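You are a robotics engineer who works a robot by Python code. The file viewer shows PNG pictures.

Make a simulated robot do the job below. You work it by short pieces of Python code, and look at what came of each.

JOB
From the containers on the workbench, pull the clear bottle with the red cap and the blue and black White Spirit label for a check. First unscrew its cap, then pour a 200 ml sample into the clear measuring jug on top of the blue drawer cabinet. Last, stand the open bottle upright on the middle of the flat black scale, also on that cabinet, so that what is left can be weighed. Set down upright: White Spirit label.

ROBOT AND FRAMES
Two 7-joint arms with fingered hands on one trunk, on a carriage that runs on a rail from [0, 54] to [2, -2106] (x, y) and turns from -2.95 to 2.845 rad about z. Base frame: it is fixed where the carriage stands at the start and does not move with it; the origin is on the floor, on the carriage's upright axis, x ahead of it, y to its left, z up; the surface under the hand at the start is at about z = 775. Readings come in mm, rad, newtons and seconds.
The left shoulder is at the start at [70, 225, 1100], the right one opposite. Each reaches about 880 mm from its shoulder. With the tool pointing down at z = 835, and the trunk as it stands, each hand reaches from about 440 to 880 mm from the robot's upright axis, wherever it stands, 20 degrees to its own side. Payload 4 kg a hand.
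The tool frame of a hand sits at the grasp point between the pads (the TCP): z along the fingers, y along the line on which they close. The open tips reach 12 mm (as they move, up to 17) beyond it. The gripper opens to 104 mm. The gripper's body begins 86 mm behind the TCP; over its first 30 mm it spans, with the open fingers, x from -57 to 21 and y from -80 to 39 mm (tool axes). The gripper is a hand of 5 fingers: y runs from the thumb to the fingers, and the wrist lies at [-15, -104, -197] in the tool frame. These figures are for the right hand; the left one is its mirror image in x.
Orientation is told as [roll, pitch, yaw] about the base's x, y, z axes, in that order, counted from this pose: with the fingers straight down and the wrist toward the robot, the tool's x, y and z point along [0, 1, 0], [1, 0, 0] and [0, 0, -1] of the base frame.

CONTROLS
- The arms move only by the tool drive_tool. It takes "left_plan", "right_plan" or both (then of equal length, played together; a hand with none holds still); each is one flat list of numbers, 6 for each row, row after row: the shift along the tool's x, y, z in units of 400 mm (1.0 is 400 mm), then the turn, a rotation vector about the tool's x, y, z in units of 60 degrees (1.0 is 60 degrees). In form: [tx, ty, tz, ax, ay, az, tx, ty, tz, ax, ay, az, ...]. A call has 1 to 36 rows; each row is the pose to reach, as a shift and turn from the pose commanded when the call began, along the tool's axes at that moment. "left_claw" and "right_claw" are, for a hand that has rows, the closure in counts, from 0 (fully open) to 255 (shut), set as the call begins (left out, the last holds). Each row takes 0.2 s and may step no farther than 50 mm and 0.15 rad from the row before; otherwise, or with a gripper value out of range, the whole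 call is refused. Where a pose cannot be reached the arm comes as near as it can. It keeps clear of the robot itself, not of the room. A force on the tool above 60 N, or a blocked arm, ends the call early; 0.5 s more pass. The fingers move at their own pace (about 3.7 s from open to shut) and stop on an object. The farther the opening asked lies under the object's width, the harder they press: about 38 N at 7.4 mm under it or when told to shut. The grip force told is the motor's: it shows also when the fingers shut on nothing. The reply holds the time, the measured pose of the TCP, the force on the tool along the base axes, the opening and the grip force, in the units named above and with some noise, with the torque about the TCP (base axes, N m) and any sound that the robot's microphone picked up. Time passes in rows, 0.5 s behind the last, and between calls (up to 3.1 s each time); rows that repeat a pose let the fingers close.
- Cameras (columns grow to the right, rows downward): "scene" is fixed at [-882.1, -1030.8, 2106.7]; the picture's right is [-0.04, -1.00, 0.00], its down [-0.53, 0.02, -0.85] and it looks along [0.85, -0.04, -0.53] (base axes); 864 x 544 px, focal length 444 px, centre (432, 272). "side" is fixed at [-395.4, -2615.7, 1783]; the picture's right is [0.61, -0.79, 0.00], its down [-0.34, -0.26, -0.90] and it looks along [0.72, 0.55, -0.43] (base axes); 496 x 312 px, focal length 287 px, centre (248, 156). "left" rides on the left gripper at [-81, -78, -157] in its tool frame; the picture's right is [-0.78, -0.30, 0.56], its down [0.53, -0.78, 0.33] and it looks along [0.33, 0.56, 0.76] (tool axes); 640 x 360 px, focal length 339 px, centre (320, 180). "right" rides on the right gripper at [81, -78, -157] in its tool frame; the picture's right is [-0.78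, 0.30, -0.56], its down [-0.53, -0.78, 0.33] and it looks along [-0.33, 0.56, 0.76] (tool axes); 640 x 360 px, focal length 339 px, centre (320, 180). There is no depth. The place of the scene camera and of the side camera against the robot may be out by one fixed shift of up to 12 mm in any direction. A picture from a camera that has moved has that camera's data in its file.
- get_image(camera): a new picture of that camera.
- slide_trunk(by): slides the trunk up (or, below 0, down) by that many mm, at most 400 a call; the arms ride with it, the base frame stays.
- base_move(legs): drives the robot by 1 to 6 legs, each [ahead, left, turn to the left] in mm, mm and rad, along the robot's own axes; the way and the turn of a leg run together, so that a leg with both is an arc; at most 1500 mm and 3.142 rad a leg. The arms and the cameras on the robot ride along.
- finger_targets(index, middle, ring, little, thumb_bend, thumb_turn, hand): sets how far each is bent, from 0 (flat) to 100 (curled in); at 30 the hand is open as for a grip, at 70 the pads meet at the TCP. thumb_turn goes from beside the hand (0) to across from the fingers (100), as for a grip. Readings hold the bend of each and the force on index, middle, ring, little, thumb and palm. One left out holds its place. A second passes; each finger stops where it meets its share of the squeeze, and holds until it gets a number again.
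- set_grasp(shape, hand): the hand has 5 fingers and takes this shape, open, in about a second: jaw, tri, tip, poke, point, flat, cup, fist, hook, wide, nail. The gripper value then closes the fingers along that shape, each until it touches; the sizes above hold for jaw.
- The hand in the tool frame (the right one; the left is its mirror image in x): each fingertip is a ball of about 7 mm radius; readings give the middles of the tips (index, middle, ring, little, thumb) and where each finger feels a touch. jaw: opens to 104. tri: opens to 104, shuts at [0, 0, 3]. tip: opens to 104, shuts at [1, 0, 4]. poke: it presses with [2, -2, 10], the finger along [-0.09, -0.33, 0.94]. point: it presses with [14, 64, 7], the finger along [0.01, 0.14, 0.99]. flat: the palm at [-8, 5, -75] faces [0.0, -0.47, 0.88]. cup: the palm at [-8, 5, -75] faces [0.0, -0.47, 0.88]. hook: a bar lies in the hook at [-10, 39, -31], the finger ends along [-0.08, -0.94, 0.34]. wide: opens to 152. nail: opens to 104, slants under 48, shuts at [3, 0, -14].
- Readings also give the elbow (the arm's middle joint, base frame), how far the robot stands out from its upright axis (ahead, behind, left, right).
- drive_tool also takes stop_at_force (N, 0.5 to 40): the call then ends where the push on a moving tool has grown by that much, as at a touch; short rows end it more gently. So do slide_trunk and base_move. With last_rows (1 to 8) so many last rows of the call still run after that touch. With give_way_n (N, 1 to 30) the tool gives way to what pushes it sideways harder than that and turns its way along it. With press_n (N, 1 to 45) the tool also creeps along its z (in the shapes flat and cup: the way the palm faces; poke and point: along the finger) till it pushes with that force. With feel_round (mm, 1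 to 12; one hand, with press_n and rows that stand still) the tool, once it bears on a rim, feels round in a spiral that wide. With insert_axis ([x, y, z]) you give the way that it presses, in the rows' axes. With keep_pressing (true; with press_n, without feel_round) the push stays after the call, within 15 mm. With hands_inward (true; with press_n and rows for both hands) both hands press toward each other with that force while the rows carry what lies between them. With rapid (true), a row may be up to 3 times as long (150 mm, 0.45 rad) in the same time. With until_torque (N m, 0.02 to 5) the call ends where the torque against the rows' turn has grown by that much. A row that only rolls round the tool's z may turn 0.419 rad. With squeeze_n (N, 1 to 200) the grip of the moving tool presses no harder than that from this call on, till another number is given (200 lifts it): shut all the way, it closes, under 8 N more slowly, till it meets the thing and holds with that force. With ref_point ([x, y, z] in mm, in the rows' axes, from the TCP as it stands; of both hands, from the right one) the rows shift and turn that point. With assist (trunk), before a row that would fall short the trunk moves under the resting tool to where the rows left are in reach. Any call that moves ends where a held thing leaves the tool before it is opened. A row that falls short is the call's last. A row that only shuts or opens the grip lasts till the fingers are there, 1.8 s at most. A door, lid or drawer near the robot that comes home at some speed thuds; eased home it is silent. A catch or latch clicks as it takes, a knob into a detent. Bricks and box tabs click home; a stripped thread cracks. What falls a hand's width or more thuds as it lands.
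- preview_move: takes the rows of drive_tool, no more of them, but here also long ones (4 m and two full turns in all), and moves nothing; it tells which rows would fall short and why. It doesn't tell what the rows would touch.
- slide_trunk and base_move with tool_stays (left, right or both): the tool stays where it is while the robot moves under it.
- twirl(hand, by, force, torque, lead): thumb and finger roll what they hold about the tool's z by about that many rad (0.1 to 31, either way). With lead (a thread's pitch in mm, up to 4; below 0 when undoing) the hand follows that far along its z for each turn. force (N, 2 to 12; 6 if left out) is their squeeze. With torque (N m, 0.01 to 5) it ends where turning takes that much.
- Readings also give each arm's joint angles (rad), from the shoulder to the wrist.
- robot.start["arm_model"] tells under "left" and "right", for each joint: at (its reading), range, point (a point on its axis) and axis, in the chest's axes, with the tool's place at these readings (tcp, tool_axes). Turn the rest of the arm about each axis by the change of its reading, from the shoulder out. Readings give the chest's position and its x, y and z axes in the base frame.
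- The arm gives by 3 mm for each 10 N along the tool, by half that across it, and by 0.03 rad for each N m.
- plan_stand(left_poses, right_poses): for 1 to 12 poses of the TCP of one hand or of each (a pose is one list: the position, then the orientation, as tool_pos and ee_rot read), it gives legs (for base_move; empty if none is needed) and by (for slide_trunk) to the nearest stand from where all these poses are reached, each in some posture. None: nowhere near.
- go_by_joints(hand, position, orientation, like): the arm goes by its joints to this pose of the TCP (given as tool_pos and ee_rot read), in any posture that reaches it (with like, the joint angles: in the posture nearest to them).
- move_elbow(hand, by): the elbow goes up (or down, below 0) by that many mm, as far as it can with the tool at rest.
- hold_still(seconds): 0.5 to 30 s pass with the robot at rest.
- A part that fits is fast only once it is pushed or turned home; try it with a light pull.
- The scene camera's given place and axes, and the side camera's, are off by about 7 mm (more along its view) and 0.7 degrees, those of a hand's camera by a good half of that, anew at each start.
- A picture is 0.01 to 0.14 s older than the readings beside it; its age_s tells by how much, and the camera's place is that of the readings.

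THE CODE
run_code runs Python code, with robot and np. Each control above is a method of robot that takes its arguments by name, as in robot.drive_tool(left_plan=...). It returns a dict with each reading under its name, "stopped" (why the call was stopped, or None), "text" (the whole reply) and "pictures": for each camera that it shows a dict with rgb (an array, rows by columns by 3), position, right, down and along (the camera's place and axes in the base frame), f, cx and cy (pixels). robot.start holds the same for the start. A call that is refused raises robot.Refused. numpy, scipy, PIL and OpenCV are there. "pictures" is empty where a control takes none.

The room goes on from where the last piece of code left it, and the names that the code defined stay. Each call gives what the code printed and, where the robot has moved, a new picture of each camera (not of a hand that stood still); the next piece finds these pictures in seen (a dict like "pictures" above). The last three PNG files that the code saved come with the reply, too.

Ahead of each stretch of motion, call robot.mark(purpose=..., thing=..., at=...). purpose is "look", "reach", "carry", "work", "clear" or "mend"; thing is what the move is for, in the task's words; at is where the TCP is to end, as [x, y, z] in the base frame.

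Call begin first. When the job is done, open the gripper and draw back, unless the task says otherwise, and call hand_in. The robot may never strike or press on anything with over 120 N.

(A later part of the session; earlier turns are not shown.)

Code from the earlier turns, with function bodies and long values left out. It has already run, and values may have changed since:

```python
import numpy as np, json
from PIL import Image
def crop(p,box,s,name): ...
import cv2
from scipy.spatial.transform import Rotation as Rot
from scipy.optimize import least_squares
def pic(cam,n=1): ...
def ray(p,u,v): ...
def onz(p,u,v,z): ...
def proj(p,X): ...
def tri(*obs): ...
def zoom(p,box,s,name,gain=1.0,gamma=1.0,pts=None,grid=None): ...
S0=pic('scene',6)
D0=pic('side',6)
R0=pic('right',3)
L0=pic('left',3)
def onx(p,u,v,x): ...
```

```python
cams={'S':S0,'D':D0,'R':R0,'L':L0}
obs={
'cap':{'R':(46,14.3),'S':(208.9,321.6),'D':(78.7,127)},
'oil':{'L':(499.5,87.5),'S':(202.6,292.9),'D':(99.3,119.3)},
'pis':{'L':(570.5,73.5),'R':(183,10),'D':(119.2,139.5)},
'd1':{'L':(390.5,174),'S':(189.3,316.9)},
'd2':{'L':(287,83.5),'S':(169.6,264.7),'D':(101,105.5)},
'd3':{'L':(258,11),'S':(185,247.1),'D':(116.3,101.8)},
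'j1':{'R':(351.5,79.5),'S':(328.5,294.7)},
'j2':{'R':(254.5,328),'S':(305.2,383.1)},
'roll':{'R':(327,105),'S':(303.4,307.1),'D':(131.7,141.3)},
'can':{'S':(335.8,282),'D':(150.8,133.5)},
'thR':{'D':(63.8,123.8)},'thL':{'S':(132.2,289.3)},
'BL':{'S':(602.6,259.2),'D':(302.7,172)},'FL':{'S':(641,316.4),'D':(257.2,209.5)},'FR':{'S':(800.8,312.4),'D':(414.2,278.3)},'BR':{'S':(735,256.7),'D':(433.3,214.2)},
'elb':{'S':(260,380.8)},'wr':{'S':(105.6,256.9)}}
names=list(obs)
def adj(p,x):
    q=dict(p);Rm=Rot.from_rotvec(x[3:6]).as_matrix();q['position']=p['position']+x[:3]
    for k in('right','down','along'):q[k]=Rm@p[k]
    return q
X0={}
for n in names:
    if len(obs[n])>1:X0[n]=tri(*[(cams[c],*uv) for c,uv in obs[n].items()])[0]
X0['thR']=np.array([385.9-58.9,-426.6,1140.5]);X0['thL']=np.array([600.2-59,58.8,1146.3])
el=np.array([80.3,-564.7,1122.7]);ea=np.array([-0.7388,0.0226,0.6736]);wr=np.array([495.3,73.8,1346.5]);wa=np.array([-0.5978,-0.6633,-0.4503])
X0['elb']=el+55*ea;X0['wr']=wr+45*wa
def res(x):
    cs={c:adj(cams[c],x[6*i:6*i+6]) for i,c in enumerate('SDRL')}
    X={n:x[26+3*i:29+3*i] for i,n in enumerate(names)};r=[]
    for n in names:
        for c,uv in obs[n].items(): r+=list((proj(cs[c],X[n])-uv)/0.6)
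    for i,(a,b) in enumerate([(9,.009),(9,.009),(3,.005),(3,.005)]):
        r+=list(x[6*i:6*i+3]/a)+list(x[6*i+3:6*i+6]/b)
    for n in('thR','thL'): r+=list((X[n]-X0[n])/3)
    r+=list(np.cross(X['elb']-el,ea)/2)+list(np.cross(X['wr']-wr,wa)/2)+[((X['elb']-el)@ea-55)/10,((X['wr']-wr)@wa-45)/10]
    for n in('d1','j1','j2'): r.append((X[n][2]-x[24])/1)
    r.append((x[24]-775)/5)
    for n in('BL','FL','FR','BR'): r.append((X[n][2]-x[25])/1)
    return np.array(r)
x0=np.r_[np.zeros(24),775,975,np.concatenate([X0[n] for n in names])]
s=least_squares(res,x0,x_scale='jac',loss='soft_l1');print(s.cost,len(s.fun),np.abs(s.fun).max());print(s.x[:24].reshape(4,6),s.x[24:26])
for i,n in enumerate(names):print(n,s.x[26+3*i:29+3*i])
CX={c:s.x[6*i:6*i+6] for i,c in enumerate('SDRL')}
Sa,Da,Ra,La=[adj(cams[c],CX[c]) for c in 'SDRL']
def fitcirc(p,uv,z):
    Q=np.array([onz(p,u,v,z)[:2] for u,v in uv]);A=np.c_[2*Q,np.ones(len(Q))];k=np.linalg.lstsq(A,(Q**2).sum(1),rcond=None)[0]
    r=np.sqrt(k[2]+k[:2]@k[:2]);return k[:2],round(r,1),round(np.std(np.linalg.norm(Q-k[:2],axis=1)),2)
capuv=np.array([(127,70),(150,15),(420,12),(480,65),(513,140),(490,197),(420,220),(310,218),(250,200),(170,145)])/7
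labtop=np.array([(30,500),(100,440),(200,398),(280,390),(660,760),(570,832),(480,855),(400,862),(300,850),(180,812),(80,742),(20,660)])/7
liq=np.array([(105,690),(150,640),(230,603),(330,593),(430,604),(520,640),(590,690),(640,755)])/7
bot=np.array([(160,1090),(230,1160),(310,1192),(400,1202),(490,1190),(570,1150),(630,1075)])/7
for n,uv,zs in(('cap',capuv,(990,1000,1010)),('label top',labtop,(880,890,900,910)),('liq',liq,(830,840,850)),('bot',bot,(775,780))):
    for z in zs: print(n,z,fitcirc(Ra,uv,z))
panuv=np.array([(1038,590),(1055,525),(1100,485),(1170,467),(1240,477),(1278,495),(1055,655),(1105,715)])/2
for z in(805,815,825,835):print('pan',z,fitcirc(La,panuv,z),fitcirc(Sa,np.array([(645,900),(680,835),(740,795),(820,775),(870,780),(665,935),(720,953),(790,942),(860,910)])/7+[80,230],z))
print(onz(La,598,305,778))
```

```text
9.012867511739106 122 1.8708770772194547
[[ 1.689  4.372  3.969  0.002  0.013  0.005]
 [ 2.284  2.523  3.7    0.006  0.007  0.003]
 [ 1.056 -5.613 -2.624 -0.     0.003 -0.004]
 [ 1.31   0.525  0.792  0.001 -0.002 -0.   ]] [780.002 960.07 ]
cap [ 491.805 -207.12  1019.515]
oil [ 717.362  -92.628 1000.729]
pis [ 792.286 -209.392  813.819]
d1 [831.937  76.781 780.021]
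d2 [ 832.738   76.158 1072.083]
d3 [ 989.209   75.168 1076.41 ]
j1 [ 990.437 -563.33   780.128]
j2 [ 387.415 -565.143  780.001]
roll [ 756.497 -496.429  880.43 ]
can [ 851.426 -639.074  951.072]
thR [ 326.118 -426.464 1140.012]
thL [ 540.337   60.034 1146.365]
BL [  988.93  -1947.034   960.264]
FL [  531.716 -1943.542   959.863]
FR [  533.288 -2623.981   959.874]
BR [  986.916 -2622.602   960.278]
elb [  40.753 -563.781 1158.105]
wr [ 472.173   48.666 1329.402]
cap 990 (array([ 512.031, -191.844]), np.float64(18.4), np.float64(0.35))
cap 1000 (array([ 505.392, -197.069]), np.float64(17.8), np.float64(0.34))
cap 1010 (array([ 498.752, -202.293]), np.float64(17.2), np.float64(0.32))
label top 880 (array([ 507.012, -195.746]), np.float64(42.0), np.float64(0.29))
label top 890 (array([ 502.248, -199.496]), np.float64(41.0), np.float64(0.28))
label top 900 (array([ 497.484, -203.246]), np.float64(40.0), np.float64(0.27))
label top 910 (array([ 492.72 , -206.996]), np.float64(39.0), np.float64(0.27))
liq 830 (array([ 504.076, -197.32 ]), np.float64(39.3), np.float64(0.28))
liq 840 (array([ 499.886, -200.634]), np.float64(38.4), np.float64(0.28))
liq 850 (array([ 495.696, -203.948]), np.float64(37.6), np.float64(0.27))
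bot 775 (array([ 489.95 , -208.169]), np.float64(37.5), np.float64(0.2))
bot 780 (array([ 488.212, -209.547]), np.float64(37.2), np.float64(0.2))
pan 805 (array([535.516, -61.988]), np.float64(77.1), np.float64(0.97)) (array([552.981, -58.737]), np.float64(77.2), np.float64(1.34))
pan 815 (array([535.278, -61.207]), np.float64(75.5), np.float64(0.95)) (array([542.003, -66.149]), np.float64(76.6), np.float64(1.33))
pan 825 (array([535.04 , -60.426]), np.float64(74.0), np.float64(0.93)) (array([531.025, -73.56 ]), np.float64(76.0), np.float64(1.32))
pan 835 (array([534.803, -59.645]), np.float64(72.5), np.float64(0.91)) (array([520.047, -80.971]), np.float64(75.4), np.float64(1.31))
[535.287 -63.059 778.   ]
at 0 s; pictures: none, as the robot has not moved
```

```python
AM=robot.start['arm_model']
R00=np.array([[0,1,0],[1,0,0],[0,0,-1.]]).T
def rpy2R(e): return Rot.from_euler('xyz',e).as_matrix()@R00
def R2rpy(R): return Rot.from_matrix(R@R00.T).as_euler('xyz')
def Rz(a): return Rot.from_euler('z',a).as_matrix()
def rod(a,t):
    K=np.array([[0,-a[2],a[1]],[a[2],0,-a[0]],[-a[1],a[0],0]]);return np.eye(3)+np.sin(t)*K+(1-np.cos(t))*K@K
MD={h:dict(at=np.array(m['at']),rg=np.array(m['range']),pt=np.array(m['point']),ax=np.array(m['axis'])/np.linalg.norm(m['axis'],axis=1)[:,None],tcp=np.array(m['tcp']),R=np.array(m['tool_axes']).T) for h,m in AM.items()}
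def fk(h,q,ch):
    m=MD[h];R=Rz(ch[3]);t=np.array(ch[:3],float);P=[];A=[]
    for i in range(7):
        P.append(R@m['pt'][i]+t);A.append(R@m['ax'][i]);Ri=rod(m['ax'][i],q[i]-m['at'][i])
        t=t+R@(m['pt'][i]-Ri@m['pt'][i]);R=R@Ri
    return R@m['tcp']+t,R@m['R'],np.array(P),np.array(A)
def ik(h,p,R,ch,q0,it=40,null=0.15):
    m=MD[h];q=np.array(q0,float);lo,hi=m['rg'].T;mid=(lo+hi)/2;hw=(hi-lo)/2
    for k in range(it):
        pp,RR,P,A=fk(h,q,ch);e=np.r_[(p-pp)/300,Rot.from_matrix(R@RR.T).as_rotvec()]
        J=np.r_[np.cross(A,pp-P).T/300,A.T];Ji=J.T@np.linalg.inv(J@J.T+1e-4*np.eye(6))
        g=-((q-mid)/hw)**5*null*(k<it-6)
        dq=Ji@e+(np.eye(7)-Ji@J)@g;n=np.abs(dq).max()
        q=np.clip(q+dq*min(1,.3/max(n,1e-9)),lo,hi)
    pp,RR,P,A=fk(h,q,ch)
    return q,np.linalg.norm(p-pp),np.linalg.norm(Rot.from_matrix(R@RR.T).as_rotvec()),P,np.min(np.minimum(q-lo,hi-q))
def sideL(yaw):
    z=np.array([np.cos(yaw),np.sin(yaw),0]);x=np.array([0,0,-1.]);return np.c_[x,np.cross(z,x),z]
def sideR(yaw):
    z=np.array([np.cos(yaw),np.sin(yaw),0]);x=np.array([0,0,1.]);return np.c_[x,np.cross(z,x),z]
d2r=np.pi/180
st=robot.start
qL=np.array(st['left_joint angles']);qR=np.array(st['right_joint angles'])
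print(fk('left',qL,[0,0,1100,0])[0])
B=np.array([491,-208.])
for by in(0,-100,-200):
  for hz in(1100,1250):
    ch=[0,by,hz,0];print('--- by',by,'hz',hz)
    for yaw in(-45,-60,-75):
        R=sideL(yaw*d2r);p=np.r_[B,898]+R[:,2]*18
        q,e,er,P,mg=ik('left',p,R,ch,[0.3,0.3,-0.3,1.5,0,0,0],60);print(' L',yaw,q.round(2),round(e,1),round(er,3),P[3].round(),P[5].round(),round(mg,2))
    for sg in(1,-1):
        q=qR.copy();o=[]
        for yaw in range(0,181,20):
            q,e,er,P,mg=ik('right',np.r_[B,1010],rpy2R([0,0,sg*yaw*d2r]),ch,q);o.append((sg*yaw,round(float(e)),round(float(mg),2)))
        print(' R',o)
```

```text
[ 599.607   59.225 1148.908]
--- by 0 hz 1100
 L -45 [-0.5  -0.4  -0.5   1.74  0.4   0.04  0.22] 188.3 0.465 [-64.  83. 821.] [226. -43. 765.] 0.0
 L -60 [ 0.05 -0.29 -0.83  1.71 -0.99 -0.54  2.32] 0.0 0.0 [100. 113. 780.] [ 311. -105.  883.] 0.11
 L -75 [ 0.11 -0.21 -0.75  1.76 -0.26 -0.42  1.74] 0.0 0.0 [122. 142. 774.] [344. -62. 883.] 0.19
 R [(0, 0, 0.29), (20, 0, 0.35), (40, 0, 0.43), (60, 0, 0.44), (80, 0, 0.32), (100, 0, 0.22), (120, 0, 0.15), (140, 0, 0.11), (160, 0, 0.03), (180, 12, 0.0)]
 R [(0, 0, 0.29), (-20, 0, 0.19), (-40, 0, 0.08), (-60, 2, 0.0), (-80, 15, 0.0), (-100, 28, 0.0), (-120, 37, 0.0), (-140, 50, 0.0), (-160, 59, 0.0), (-180, 72, 0.0)]
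--- by 0 hz 1250
 L -45 [ 0.2  -0.24 -1.09  1.17  1.57  0.96  0.11] 0.0 0.0 [144. 126. 933.] [ 290. -155.  883.] 0.16
 L -60 [ 0.06 -0.22 -0.83  1.3   1.34  0.46  0.14] 0.0 0.0 [104. 136. 923.] [ 311. -105.  883.] 0.18
 L -75 [ 0.08 -0.17 -0.73  1.35  0.93  0.09  0.57] 0.0 0.0 [110. 155. 919.] [344. -62. 883.] 0.23
 R [(0, 0, 0.22), (20, 0, 0.28), (40, 0, 0.29), (60, 0, 0.23), (80, 0, 0.11), (100, 0, 0.03), (120, 4, 0.0), (140, 12, 0.0), (160, 23, 0.0), (180, 43, 0.0)]
 R [(0, 0, 0.22), (-20, 0, 0.13), (-40, 0, 0.03), (-60, 7, 0.0), (-80, 26, 0.0), (-100, 43, 0.0), (-120, 45, 0.0), (-140, 54, 0.0), (-160, 62, 0.0), (-180, 70, 0.0)]
--- by -100 hz 1100
 L -45 [-0.25 -0.4  -0.63  1.9  -1.23 -0.42  2.25] 4.3 0.012 [ 11. -19. 797.] [ 290. -153.  880.] 0.0
 L -60 [-0.1  -0.2  -0.62  1.97 -0.51 -0.44  1.82] 0.0 0.0 [ 53.  47. 769.] [ 311. -105.  883.] 0.21
 L -75 [ 0.03 -0.03 -0.6   1.98  0.15 -0.46  1.43] 0.0 0.0 [ 98. 104. 761.] [344. -62. 883.] 0.37
 R [(0, 0, 0.05), (20, 0, 0.13), (40, 0, 0.19), (60, 0, 0.22), (80, 0, 0.21), (100, 0, 0.13), (120, 0, 0.06), (140, 13, 0.0), (160, 49, 0.0), (180, 77, 0.0)]
 R [(0, 0, 0.05), (-20, 11, 0.0), (-40, 37, 0.0), (-60, 64, 0.0), (-80, 85, 0.0), (-100, 96, 0.0), (-120, 100, 0.0), (-140, 101, 0.0), (-160, 102, 0.0), (-180, 114, 0.0)]
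--- by -100 hz 1250
 L -45 [-0.05 -0.11 -0.79  1.49  1.41  0.65  0.05] 0.0 0.0 [ 68.  73. 913.] [ 290. -155.  883.] 0.29
 L -60 [-0.16 -0.18 -0.51  1.57  0.87  0.12  0.47] 0.0 0.0 [ 34.  53. 919.] [ 311. -105.  883.] 0.22
 L -75 [ 0.03  0.08 -0.7   1.57  0.97  0.04  0.69] 0.0 0.0 [ 97. 141. 911.] [344. -62. 883.] 0.49
 R [(0, 4, 0.0), (20, 0, 0.05), (40, 0, 0.09), (60, 0, 0.12), (80, 0, 0.02), (100, 9, 0.0), (120, 21, 0.0), (140, 58, 0.0), (160, 88, 0.0), (180, 110, 0.0)]
 R [(0, 4, 0.0), (-20, 36, 0.0), (-40, 72, 0.0), (-60, 99, 0.0), (-80, 117, 0.0), (-100, 122, 0.0), (-120, 112, 0.0), (-140, 106, 0.0), (-160, 108, 0.0), (-180, 114, 0.0)]
--- by -200 hz 1100
 L -45 [-0.25 -0.22 -0.49  2.12 -0.74 -0.43  1.94] 0.0 0.0 [  4. -58. 776.] [ 290. -155.  883.] 0.18
 L -60 [-0.16 -0.04 -0.42  2.15 -0.02 -0.45  1.49] 0.0 0.0 [ 34.   2. 762.] [ 311. -105.  883.] 0.36
 L -75 [-0.03  0.15 -0.4   2.11  0.57 -0.49  1.19] 0.0 0.0 [ 77.  70. 762.] [344. -62. 883.] 0.4
 R [(0, 66, 0.0), (20, 35, 0.0), (40, 15, 0.0), (60, 6, 0.0), (80, 6, 0.0), (100, 24, 0.0), (120, 60, 0.0), (140, 99, 0.0), (160, 132, 0.0), (180, 158, 0.0)]
 R [(0, 66, 0.0), (-20, 102, 0.0), (-40, 135, 0.0), (-60, 159, 0.0), (-80, 176, 0.0), (-100, 180, 0.0), (-120, 173, 0.0), (-140, 169, 0.0), (-160, 167, 0.0), (-180, 176, 0.0)]
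--- by -200 hz 1250
 L -45 [-0.28 -0.15 -0.4   1.71  1.06  0.24  0.27] 0.0 0.0 [ -4. -34. 923.] [ 290. -155.  883.] 0.25
 L -60 [-0.19  0.04 -0.44  1.73  0.84  0.05  0.69] 0.0 0.0 [ 22.  32. 913.] [ 311. -105.  883.] 0.45
 L -75 [ 0.08  0.42 -0.78  1.7   1.11  0.15  0.83] 0.0 0.0 [111. 152. 936.] [344. -62. 883.] 0.81
 R [(0, 113, 0.0), (20, 77, 0.0), (40, 48, 0.0), (60, 35, 0.0), (80, 44, 0.0), (100, 71, 0.0), (120, 104, 0.0), (140, 137, 0.0), (160, 165, 0.0), (180, 187, 0.0)]
 R [(0, 113, 0.0), (-20, 148, 0.0), (-40, 176, 0.0), (-60, 195, 0.0), (-80, 206, 0.0), (-100, 199, 0.0), (-120, 185, 0.0), (-140, 175, 0.0), (-160, 175, 0.0), (-180, 180, 0.0)]
at 0 s; pictures: none, as the robot has not moved
```

```python
from scipy.interpolate import PchipInterpolator,CubicSpline
from scipy.spatial.transform import Slerp
CMD={'left':(np.array([599.7,58.8,1148.7]),rpy2R([0,0,0])),'right':(np.array([386.5,-427.5,1142.7]),rpy2R([0,0,0]))}
def rows(h,poses):
    p0,R0_=CMD[h];o=[]
    for p,R in poses:
        o+=list(R0_.T@(np.asarray(p)-p0)/400)+list(Rot.from_matrix(R0_.T@R).as_rotvec()/(np.pi/3))
    return [float(v) for v in o]
def ease(n,a=0.25):
    t=np.arange(1,n+1)/n;v=1/(1-a)
    return np.where(t<a,v*t*t/(2*a),np.where(t>1-a,1-v*(1-t)**2/(2*a),v*(t-a/2)))
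def path(h,wps,n=None,vs=35,ws=0.11):
    W=[CMD[h]]+[(np.array(p,float),R) for p,R in wps]
    d=[max(np.linalg.norm(W[i+1][0]-W[i][0])/vs,np.linalg.norm(Rot.from_matrix(W[i][1].T@W[i+1][1]).as_rotvec())/ws,1e-3) for i in range(len(W)-1)]
    T=np.r_[0,np.cumsum(d)]
    if n is None:n=max(2,int(np.ceil(T[-1]/0.75)))
    u=np.clip(ease(n)*T[-1],0,T[-1])
    Pp=PchipInterpolator(T,np.array([w[0] for w in W]))(u);RR=Slerp(T,Rot.from_matrix([w[1] for w in W]))(u).as_matrix()
    return list(zip(Pp,RR))
def show(r,hs=('left','right')):
    print('t',r.get('time'),'stopped:',r['stopped'])
    keys=set(r.keys())
    for l in r['text'].split('\n'):
        k=l.split(':')[0]
        if k in('time','chest axes','trunk travel left (down, up)'):continue
        if k.startswith('left_') and 'left' not in hs:continue
        if k.startswith('right_') and 'right' not in hs:continue
        print('  ',l)
LOG=[]
def drive(L=None,R=None,quiet=False,**kw):
    if L is not None:kw['left_plan']=rows('left',L)
    if R is not None:kw['right_plan']=rows('right',R)
    r=robot.drive_tool(**kw);LOG.append(r)
    for h,Q in(('left',L),('right',R)):
        if Q is not None:
            CMD[h]=(np.array(Q[-1][0],float),Q[-1][1]) if not r['stopped'] else (np.array(r[h+'_tool_pos'],float),rpy2R(r[h+'_ee_rot']))
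    if not quiet:show(r,[h for h,Q in(('left',L),('right',R)) if Q is not None])
    return r
def prev(L=None,R=None):
    kw={}
    if L is not None:kw['left_plan']=rows('left',L)
    if R is not None:kw['right_plan']=rows('right',R)
    return robot.preview_move(**kw)['text']
def ony(p,u,v,y):
    o,d=ray(p,u,v); return o+d*(y-o[1])/d[1]
print('torso',[ony(Sa,u,v,-150).round() for u,v in((116,460),(83,401),(120,363),(141,418))])
print('brush',onz(Sa,80+400/7,230+975/7,820),onz(Sa,80+495/7,230+875/7,820))
for yaw in(-70,-80,-90,-100):
    R=sideL(yaw*d2r);g=np.r_[B,898]+R[:,2]*18
    L=path('left',[(g-R[:,2]*115+[0,0,15],R),(g,R)])
    q,e,er,P,mg=ik('left',g,R,[0,0,1100,0],[0.3,0.3,-0.8,1.5,0,0,1],60)
    print(yaw,len(L),q.round(2),P[3].round(),P[5].round(),prev(L=L))
Rr=path('right',[(np.r_[B,1075],rpy2R([0,0,-30*d2r])),(np.r_[B,1012],rpy2R([0,0,-30*d2r]))])+[(np.r_[B,1012],rpy2R([0,0,a*d2r])) for a in range(-10,171,20)]
print(len(Rr),prev(R=Rr))
```

```text
torso [array([ -72., -150.,  973.]), array([ -62., -150., 1208.]), array([  97., -150., 1188.]), array([  71., -150.,  978.])]
brush [448.438 110.97  820.   ] [530.042  97.208 820.   ]
-70 24 [ 0.1  -0.23 -0.78  1.75 -0.55 -0.45  1.98] [115. 135. 775.] [332. -75. 883.] every row is in reach
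left fingertips at the last pose, as now bent (base frame): [[553.0, -208.0, 904.0], [554.0, -208.0, 887.0], [554.0, -204.0, 870.0], [544.0, -188.0, 855.0], [442.0, -247.0, 898.0]]
-80 24 [ 0.2  -0.12 -0.79  1.76 -0.11 -0.42  1.72] [150. 169. 774.] [357. -50. 883.] every row is in reach
left fingertips at the last pose, as now bent (base frame): [[552.0, -219.0, 904.0], [553.0, -219.0, 887.0], [553.0, -215.0, 870.0], [547.0, -197.0, 855.0], [436.0, -238.0, 898.0]]
-90 24 [ 0.34  0.   -0.85  1.72  0.29 -0.37  1.56] [197. 211. 784.] [387. -29. 883.] every row is in reach
left fingertips at the last pose, as now bent (base frame): [[549.0, -229.0, 904.0], [550.0, -230.0, 887.0], [551.0, -226.0, 870.0], [548.0, -207.0, 855.0], [432.0, -228.0, 898.0]]
-100 24 [ 0.56  0.14 -1.01  1.66  0.68 -0.26  1.46] [259. 257. 819.] [419. -13. 883.] every row is in reach
left fingertips at the last pose, as now bent (base frame): [[545.0, -239.0, 904.0], [545.0, -240.0, 887.0], [547.0, -236.0, 870.0], [547.0, -217.0, 855.0], [429.0, -217.0, 898.0]]
23 every row is in reach
right fingertips at the last pose, as now bent (base frame): [[433.0, -204.0, 1009.0], [435.0, -187.0, 1008.0], [438.0, -170.0, 1012.0], [442.0, -156.0, 1031.0], [549.0, -218.0, 1010.0]]
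at 0 s; pictures: scene, side
```

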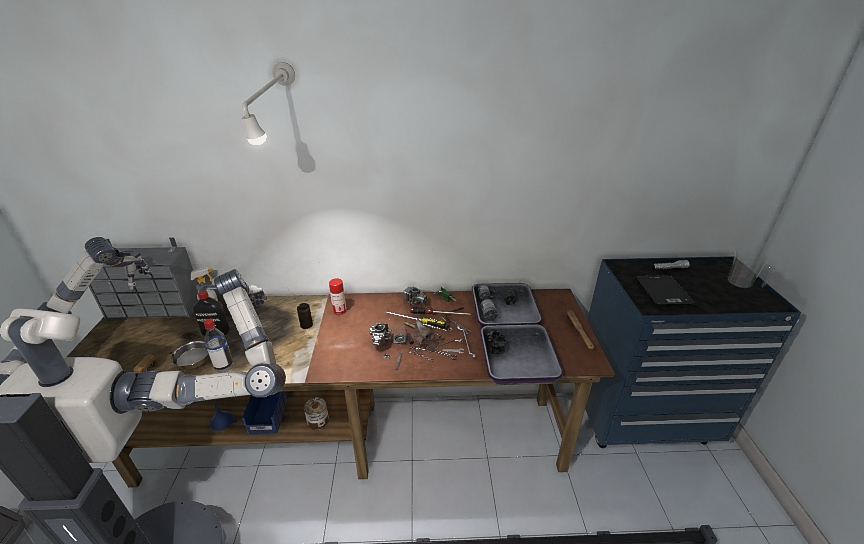

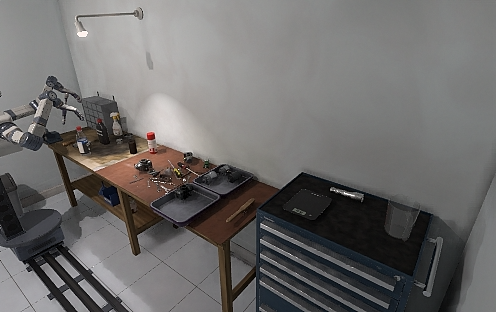

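```python
RL=sideL(-86*d2r);gL=np.r_[B,898]+RL[:,2]*18
robot.mark(purpose='reach',thing='White Spirit bottle and its red cap',at=[float(v) for v in gL])
r=robot.set_grasp(shape='tri',hand='right');print(r['right_fingertips'],r['right_bend'])
L=path('left',[(gL-RL[:,2]*95+[0,0,8],RL)],n=20)
Rr=path('right',[(np.r_[B,1075],rpy2R([0,0,-30*d2r]))],n=20)
print(prev(L,Rr))
r=drive(L,Rr,right_claw=60)
```

```text
[[8.0, 57.6, 2.9], [-8.4, 59.0, 3.7], [-25.2, -8.1, -50.2], [-35.5, -8.4, -54.9], [-0.2, -58.9, 2.3]] [31.0, 30.0, 92.0, 92.0, 30.0, 97.0]
every row is in reach
left fingertips at the last pose, as now bent (base frame): [[544.0, -130.0, 912.0], [545.0, -131.0, 895.0], [545.0, -127.0, 878.0], [541.0, -108.0, 863.0], [427.0, -137.0, 906.0]]
right fingertips at the last pose, as now bent (base frame): [[545.0, -230.0, 1072.0], [538.0, -245.0, 1071.0], [472.0, -226.0, 1125.0], [465.0, -235.0, 1130.0], [440.0, -178.0, 1073.0]]
t 3.6 stopped: stopped in row 12 (left hand): the arm was blocked (forearm on something outside); the commanded pose is now the measured one
   left_tool_pos: [544.6, -35.0, 1033.3]
   left_ee_rot: [-0.753, -0.027, 0.036]
   left_ft_force: [0.3, 0.5, -0.1]
   left_torque: [-0.01, 0.03, -0.02]
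   left_opening: 103.5
   left_finger_force: 0.1
   left_shape: jaw
   left_bend: [30.0, 30.0, 30.0, 30.0, 30.0, 97.0]
   left_finger forces: [0.0, 0.0, 0.0, 0.0, 0.0, 0.0]
   left_fingertips: [[-6.0, 57.4, 3.0], [11.2, 59.2, 4.1], [28.0, 60.0, 0.0], [43.0, 57.5, -19.0], [0.3, -59.0, 2.0]]
   left_joint angles: [1.084, 0.41, -0.773, 2.018, 0.819, -1.429, 1.471]
   left_elbow: [354.6, 349.2, 962.4]
   right_tool_pos: [435.0, -322.4, 1110.0]
   right_ee_rot: [-0.007, 0.0, -0.256]
   right_ft_force: [-0.2, 0.4, 0.1]
   right_torque: [0.0, 0.02, 0.01]
   right_opening: 78.6
   right_finger_force: 0.0
   right_shape: tri
   right_bend: [39.0, 39.0, 95.0, 96.0, 40.0, 99.0]
   right_finger forces: [0.1, 0.0, 0.0, 0.1, 0.0, 0.1]
   right_fingertips: [[8.1, 47.1, 4.4], [-8.9, 47.0, 4.4], [-24.9, -7.0, -54.6], [-36.1, -8.4, -61.4], [0.2, -47.9, 3.1]]
   right_joint angles: [-0.002, 2.103, 0.485, 2.169, 1.71, -1.286, 1.072]
   right_elbow: [85.9, -516.4, 1282.6]
   left joints allow a turn about the tool's z of: [4.014, -1.745]
   right joints allow a turn about the tool's z of: [1.92, -3.142]
   the left forearm leant on something, up to 36 N
   robot x, y, heading: [0.5, 2.3, 0.001]
   stands out: [618.0, 228.0, 421.0, 2326.0]
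   chest position: [-1.6, -1.5, 1100.4]
   stops so far: 1
   stopped in row 12 (left hand): the arm was blocked (forearm on something outside); the commanded pose is now the measured one
at 4 s; pictures: scene, right, left, side
```

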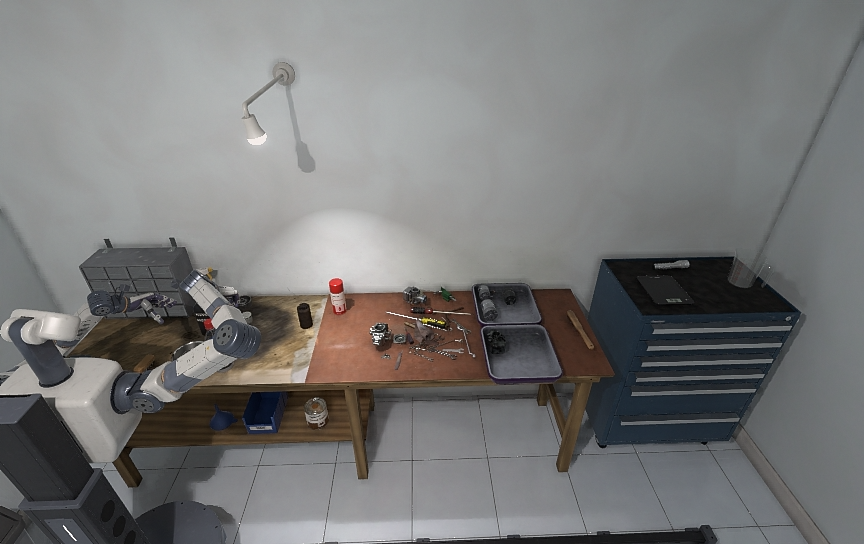

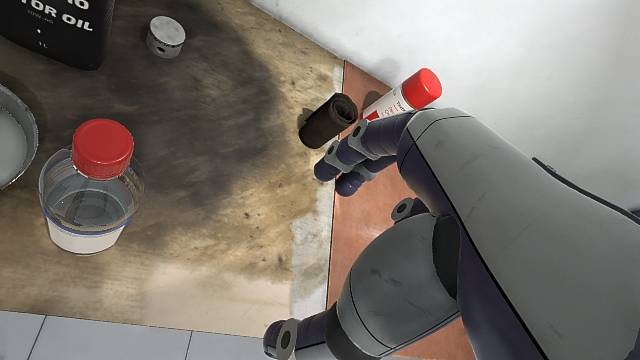

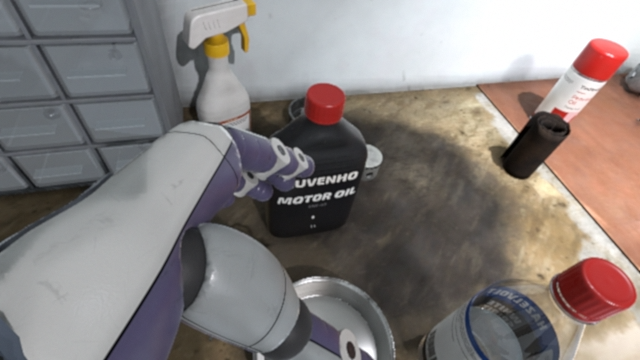

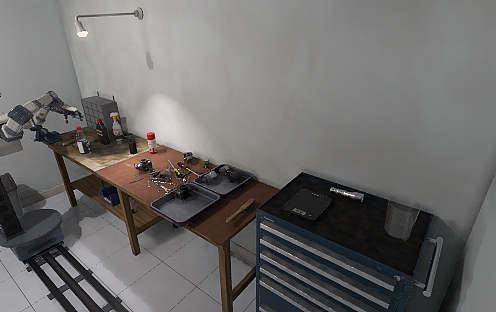

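```python
S1=pic('scene',6);D1=pic('side',6);R1=pic('right',3);L1=pic('left',3)
def side2(pa,pb,box,s,name,**kw):
    zoom(pa,box,s,'/tmp/_1.png',**kw);zoom(pb,box,s,'/tmp/_2.png',**kw)
    Image.fromarray(np.hstack([np.array(Image.open('/tmp/_1.png')),np.array(Image.open('/tmp/_2.png'))])).save(name)
side2(D0,D1,(0,70,90,180),8,'a.png',gamma=.65)
side2(S0,S1,(0,280,120,420),6,'b.png',gamma=.65)
print(proj(Da,[354.6,349.2,962.4]),proj(Sa,[354.6,349.2,962.4]))
```

```text
[ 34.85  124.836] [ 43.016 361.594]
at 4 s; pictures: _1.png, _2.png, b.png
```

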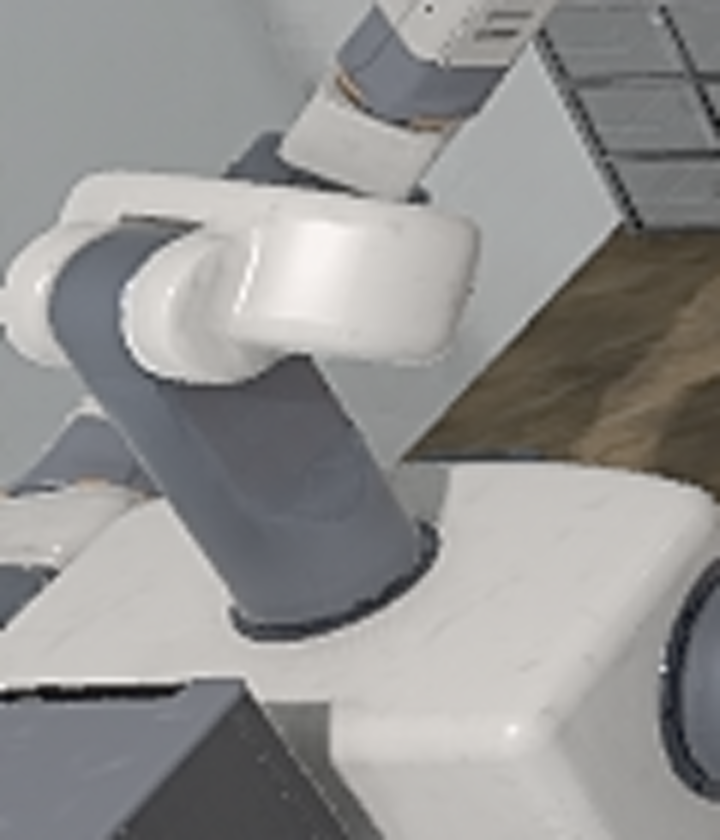

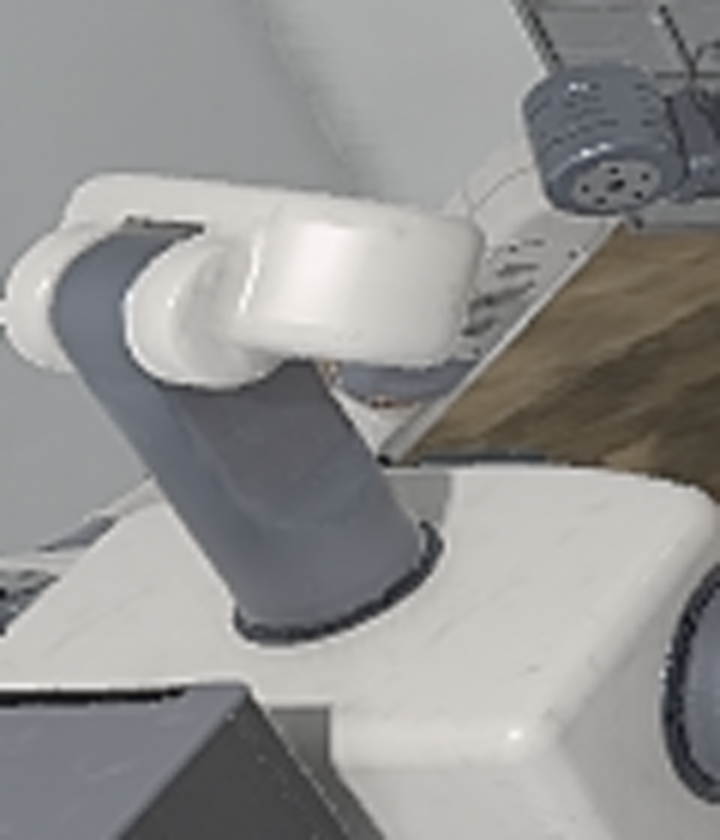

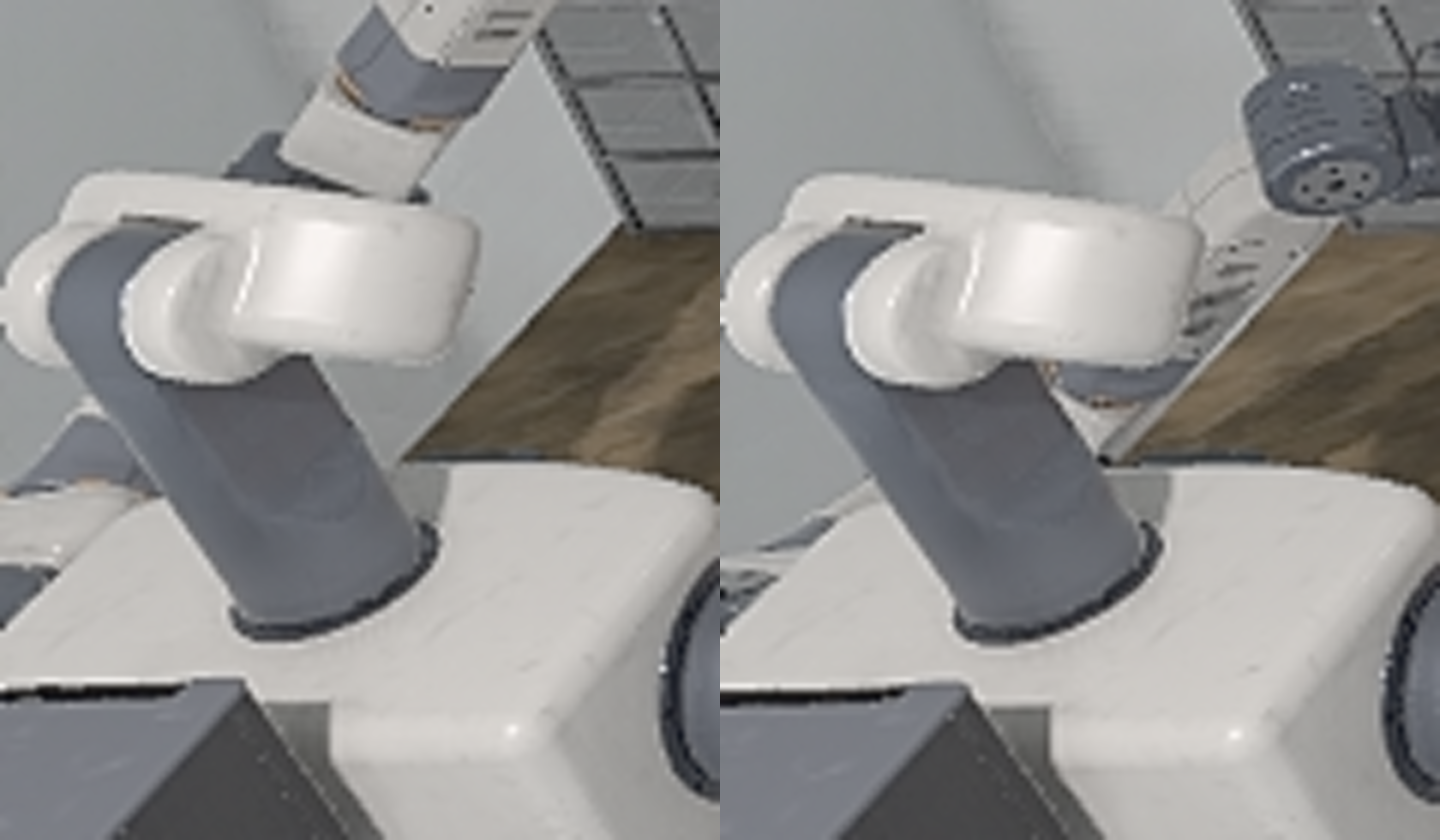

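```python
def zoomA(p,box,s,gain=1.0,gamma=1.0,pts=None,lo=0):
    a=p['f32'] if 'f32' in p else p['rgb'].astype(float)
    a=np.clip(((a-lo)/255*gain),0,1)**gamma*255
    x0,y0,x1,y1=box
    im=cv2.resize(a[y0:y1,x0:x1].astype(np.float32),None,fx=s,fy=s,interpolation=cv2.INTER_CUBIC)
    im=np.clip(im,0,255).astype(np.uint8).copy()
    if pts is not None:
        for u,v in np.asarray(pts).reshape(-1,2):
            if np.isfinite(u) and abs(u)<5000 and abs(v)<5000: cv2.circle(im,(int((u-x0)*s),int((v-y0)*s)),1,(0,255,0),-1)
    return im
def zoom(p,box,s,name,**kw): Image.fromarray(zoomA(p,box,s,**kw)).save(name)
def side2(pa,pb,box,s,name,**kw): Image.fromarray(np.hstack([zoomA(pa,box,s,**kw),zoomA(pb,box,s,**kw)])).save(name)
side2(D0,D1,(0,85,80,175),10,'a.png',gamma=.65)
for y in(250,300,350,400): print(y,[ony(Da,u,v,y).round() for u,v in((44,134),(56,131.5),(62,140),(44,144))])
```

```text
250 [array([372., 250., 893.]), array([467., 250., 888.]), array([493., 250., 797.]), array([347., 250., 807.])]
300 [array([385., 300., 878.]), array([482., 300., 872.]), array([508., 300., 779.]), array([360., 300., 789.])]
350 [array([399., 350., 862.]), array([497., 350., 856.]), array([524., 350., 762.]), array([373., 350., 772.])]
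400 [array([412., 400., 847.]), array([512., 400., 841.]), array([539., 400., 745.]), array([386., 400., 755.])]
at 4 s; pictures: a.png
```

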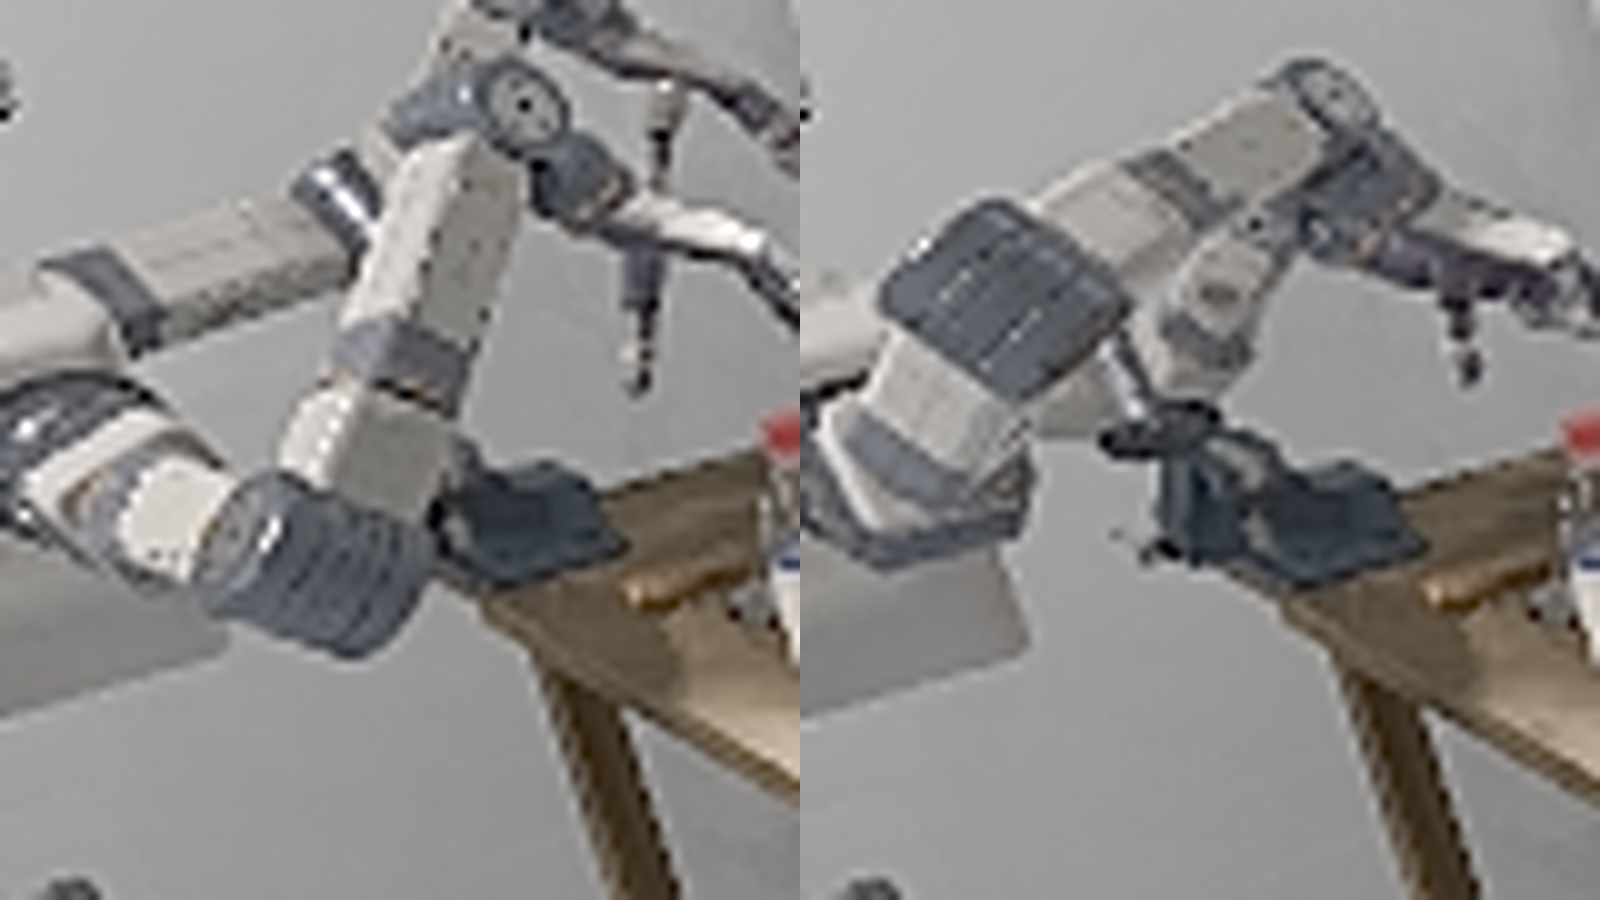

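```python
print('vise base',onz(Da,50,143.7,780),onz(Da,63,139.5,780))
for y in(270,320,370): print(y,[ony(Da,u,v,y).round() for u,v in((36,131),(42,128),(48,131),(36,140),(34,140),(31.5,138.5))])
print('vise in scene',onz(Sa,68,356.3,790),onz(Sa,90,356,790))
def boxd(p,lo,hi): return np.linalg.norm(np.maximum(0,np.maximum(np.array(lo)-p,p-np.array(hi))))
def vised(p): return min(boxd(p,(290,260,780),(420,385,910)),boxd(p,(245,220,800),(290,420,845)),boxd(p,(380,255,780),(530,385,880)))
def swivel(S,W,n=13):
    d=np.linalg.norm(W-S);u=(W-S)/d;a=(340**2-320**2+d*d)/(2*d);r=np.sqrt(max(0,340**2-a*a));c=S+a*u
    dn=np.array([0,0,-1.]);dn=dn-u*(dn@u);dn/=np.linalg.norm(dn);o=np.cross(u,dn);o*=np.sign(o[1]+o[0])
    return [c+r*(np.cos(t)*dn+np.sin(t)*o) for t in np.linspace(0,np.pi/2,n)]
for by,hd in((0,0),(-50,0),(0,.15),(-50,.15)):
  for hz in(1180,1220,1260,1300):
    ch=[0,by,hz,hd];S=np.array(ch[:3])+Rz(hd)@[70,225,0];s=''
    for yaw in(-60,-70,-86):
        R=sideL(yaw*d2r);m=[]
        for back,up in((77,10),(-18,0)):
            W=np.r_[B,898+up]-R[:,2]*back+R@[15,-104,-197]
            m.append(min(vised(e) for e in swivel(S,W)))
        s+=f' yaw{yaw}:{np.round(m)}'
    rg=[]
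    for sg in(-1,1):
        q=qR.copy();last=None
        for yaw in range(20,200*sg,10*sg):
            q,e,er,P,mg=ik('right',np.r_[B,1012],rpy2R([0,0,yaw*d2r]),ch,q,25)
            if e>1 or mg<.03:break
            last=yaw
        rg.append(last)
    print(by,hd,hz,s,rg)
```

```text
vise base [403.238 290.927 780.   ] [518.967 303.863 780.   ]
270 [array([327., 270., 930.]), array([377., 270., 943.]), array([414., 270., 904.]), array([305., 270., 854.]), array([292., 270., 858.]), array([278., 270., 877.])]
320 [array([340., 320., 915.]), array([391., 320., 929.]), array([428., 320., 889.]), array([318., 320., 838.]), array([303., 320., 842.]), array([290., 320., 861.])]
370 [array([352., 370., 901.]), array([404., 370., 914.]), array([442., 370., 874.]), array([330., 370., 821.]), array([315., 370., 826.]), array([301., 370., 845.])]
vise in scene [568.347 471.451 790.   ] [566.597 378.898 790.   ]
0 0 1180  yaw-60:[23. 44.] yaw-70:[26. 22.] yaw-86:[36. 11.] [-40, 130]
0 0 1220  yaw-60:[47. 69.] yaw-70:[57. 50.] yaw-86:[64. 43.] [-40, 110]
0 0 1260  yaw-60:[79. 99.] yaw-70:[87. 84.] yaw-86:[93. 76.] [-30, 90]
0 0 1300  yaw-60:[112. 136.] yaw-70:[117. 121.] yaw-86:[121. 113.] [-90, 190]
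-50 0 1180  yaw-60:[30. 42.] yaw-70:[47. 29.] yaw-86:[57. 24.] [-20, 110]
-50 0 1220  yaw-60:[61. 68.] yaw-70:[74. 54.] yaw-86:[84. 50.] [-10, 100]
-50 0 1260  yaw-60:[92. 99.] yaw-70:[102.  86.] yaw-86:[109.  82.] [-10, 40]
-50 0 1300  yaw-60:[122. 134.] yaw-70:[130. 123.] yaw-86:[135. 117.] [0, 50]
0 0.15 1180  yaw-60:[37. 60.] yaw-70:[46. 42.] yaw-86:[54. 35.] [-80, 190]
0 0.15 1220  yaw-60:[66. 87.] yaw-70:[73. 71.] yaw-86:[79. 62.] [-90, 190]
0 0.15 1260  yaw-60:[ 97. 120.] yaw-70:[102. 105.] yaw-86:[106.  97.] [-90, 190]
0 0.15 1300  yaw-60:[128. 161.] yaw-70:[132. 145.] yaw-86:[135. 136.] [-90, 190]
-50 0.15 1180  yaw-60:[51. 60.] yaw-70:[61. 44.] yaw-86:[71. 39.] [-50, 190]
-50 0.15 1220  yaw-60:[79. 87.] yaw-70:[88. 74.] yaw-86:[95. 69.] [-40, 150]
-50 0.15 1260  yaw-60:[107. 117.] yaw-70:[116. 106.] yaw-86:[121. 101.] [-80, 190]
-50 0.15 1300  yaw-60:[136. 154.] yaw-70:[143. 142.] yaw-86:[146. 136.] [-80, 190]
at 4 s; pictures: none, as the robot has not moved
```

```python
robot.mark(purpose='mend',thing='left elbow off the bench vise',at=[545,-35,1233])
r=robot.slide_trunk(by=200);show(r)
def sync(r,hs=('left','right')):
    for h in hs: CMD[h]=(np.array(r[h+'_tool_pos'],float),rpy2R(r[h+'_ee_rot']))
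sync(r)
ch=[0,0,1300,0];q=np.array(r['right_joint angles'])
for p,R in path('right',[(np.r_[B,1012],rpy2R([0,0,-30*d2r]))],n=8):
    q,e,er,P,mg=ik('right',p,R,ch,q,15)
for yaw in range(-60,200,20):
    q,e,er,P,mg=ik('right',np.r_[B,1012],rpy2R([0,0,yaw*d2r]),ch,q,25);print(yaw,q.round(2),round(e,1),P[3].round(),round(mg,2))
zoom(R1,(20,100,170,270),7,'a.png',gamma=.8)
zoom(L1,(400,230,640,360),6,'b.png',gamma=.8)
```

```text
t 6.5 stopped: None
   left_tool_pos: [544.4, -33.8, 1232.9]
   left_ee_rot: [-0.75, -0.021, 0.035]
   left_ft_force: [-0.2, 0.3, 1.0]
   left_torque: [0.02, -0.01, -0.03]
   left_opening: 103.5
   left_finger_force: 0.1
   left_shape: jaw
   left_bend: [30.0, 30.0, 30.0, 30.0, 30.0, 97.0]
   left_finger forces: [0.0, 0.0, 0.0, 0.1, 0.1, 0.0]
   left_fingertips: [[-6.0, 57.4, 3.0], [11.2, 59.2, 4.1], [28.0, 60.0, 0.0], [43.0, 57.5, -19.0], [0.3, -59.0, 2.0]]
   left_joint angles: [1.082, 0.412, -0.778, 2.018, 0.819, -1.426, 1.473]
   left_elbow: [358.0, 349.4, 1162.7]
   right_tool_pos: [436.1, -321.5, 1308.5]
   right_ee_rot: [-0.009, 0.002, -0.258]
   right_ft_force: [-0.6, 0.5, -0.7]
   right_torque: [-0.02, -0.02, 0.02]
   right_opening: 78.6
   right_finger_force: 0.1
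   right_shape: tri
   right_bend: [39.0, 39.0, 95.0, 96.0, 40.0, 99.0]
   right_finger forces: [0.1, 0.0, 0.1, 0.0, 0.0, 0.0]
   right_fingertips: [[8.1, 47.1, 4.4], [-8.9, 47.0, 4.4], [-24.9, -7.0, -54.6], [-36.1, -8.4, -61.4], [0.2, -47.9, 3.1]]
   right_joint angles: [-0.007, 2.094, 0.487, 2.175, 1.702, -1.29, 1.075]
   right_elbow: [92.1, -514.4, 1480.9]
   the left forearm leant on something, up to 11 N
   robot x, y, heading: [0.5, 2.4, 0.001]
   stands out: [619.0, 228.0, 424.0, 2326.0]
   chest position: [0.6, 0.1, 1301.9]
   stops so far: 1
-60 [-1.15  2.57  0.83  2.04  1.23 -1.47  2.59] 32.4 [ 343. -398. 1407.] 0.0
-40 [-1.15  2.57  0.75  2.14  1.02 -1.32  2.37] 0.2 [ 343. -399. 1406.] 0.0
-20 [-1.09  2.48  0.67  2.21  0.82 -1.12  2.13] 0.0 [ 322. -425. 1413.] 0.06
0 [-1.03  2.39  0.57  2.22  0.68 -0.86  1.86] 0.0 [ 297. -449. 1418.] 0.13
20 [-0.96  2.33  0.48  2.18  0.65 -0.55  1.53] 0.0 [ 278. -465. 1423.] 0.19
40 [-0.89  2.39  0.34  2.09  0.77 -0.19  1.15] 0.0 [ 278. -453. 1444.] 0.18
60 [-0.87  2.53  0.21  1.96  0.49  0.2   1.23] 0.0 [ 297. -416. 1468.] 0.03
80 [-0.95  2.48  0.32  1.82  0.    0.48  1.42] 0.0 [ 302. -428. 1444.] 0.08
100 [-1.06  2.45  0.49  1.68 -0.24  0.77  1.36] 0.0 [ 313. -433. 1416.] 0.09
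120 [-1.14  2.51  0.58  1.55 -0.33  1.02  1.16] 0.0 [ 332. -417. 1401.] 0.01
140 [-1.15  2.57  0.62  1.46 -0.4   1.22  0.95] 22.4 [ 343. -400. 1404.] 0.0
160 [-1.15  2.57  0.69  1.41 -0.54  1.39  0.76] 50.6 [ 343. -399. 1405.] 0.0
180 [-1.15  2.57  0.75  1.41 -0.71  1.5   0.57] 68.8 [ 343. -399. 1406.] 0.0
at 7 s; pictures: scene, right, left, side, a.png, b.png
```

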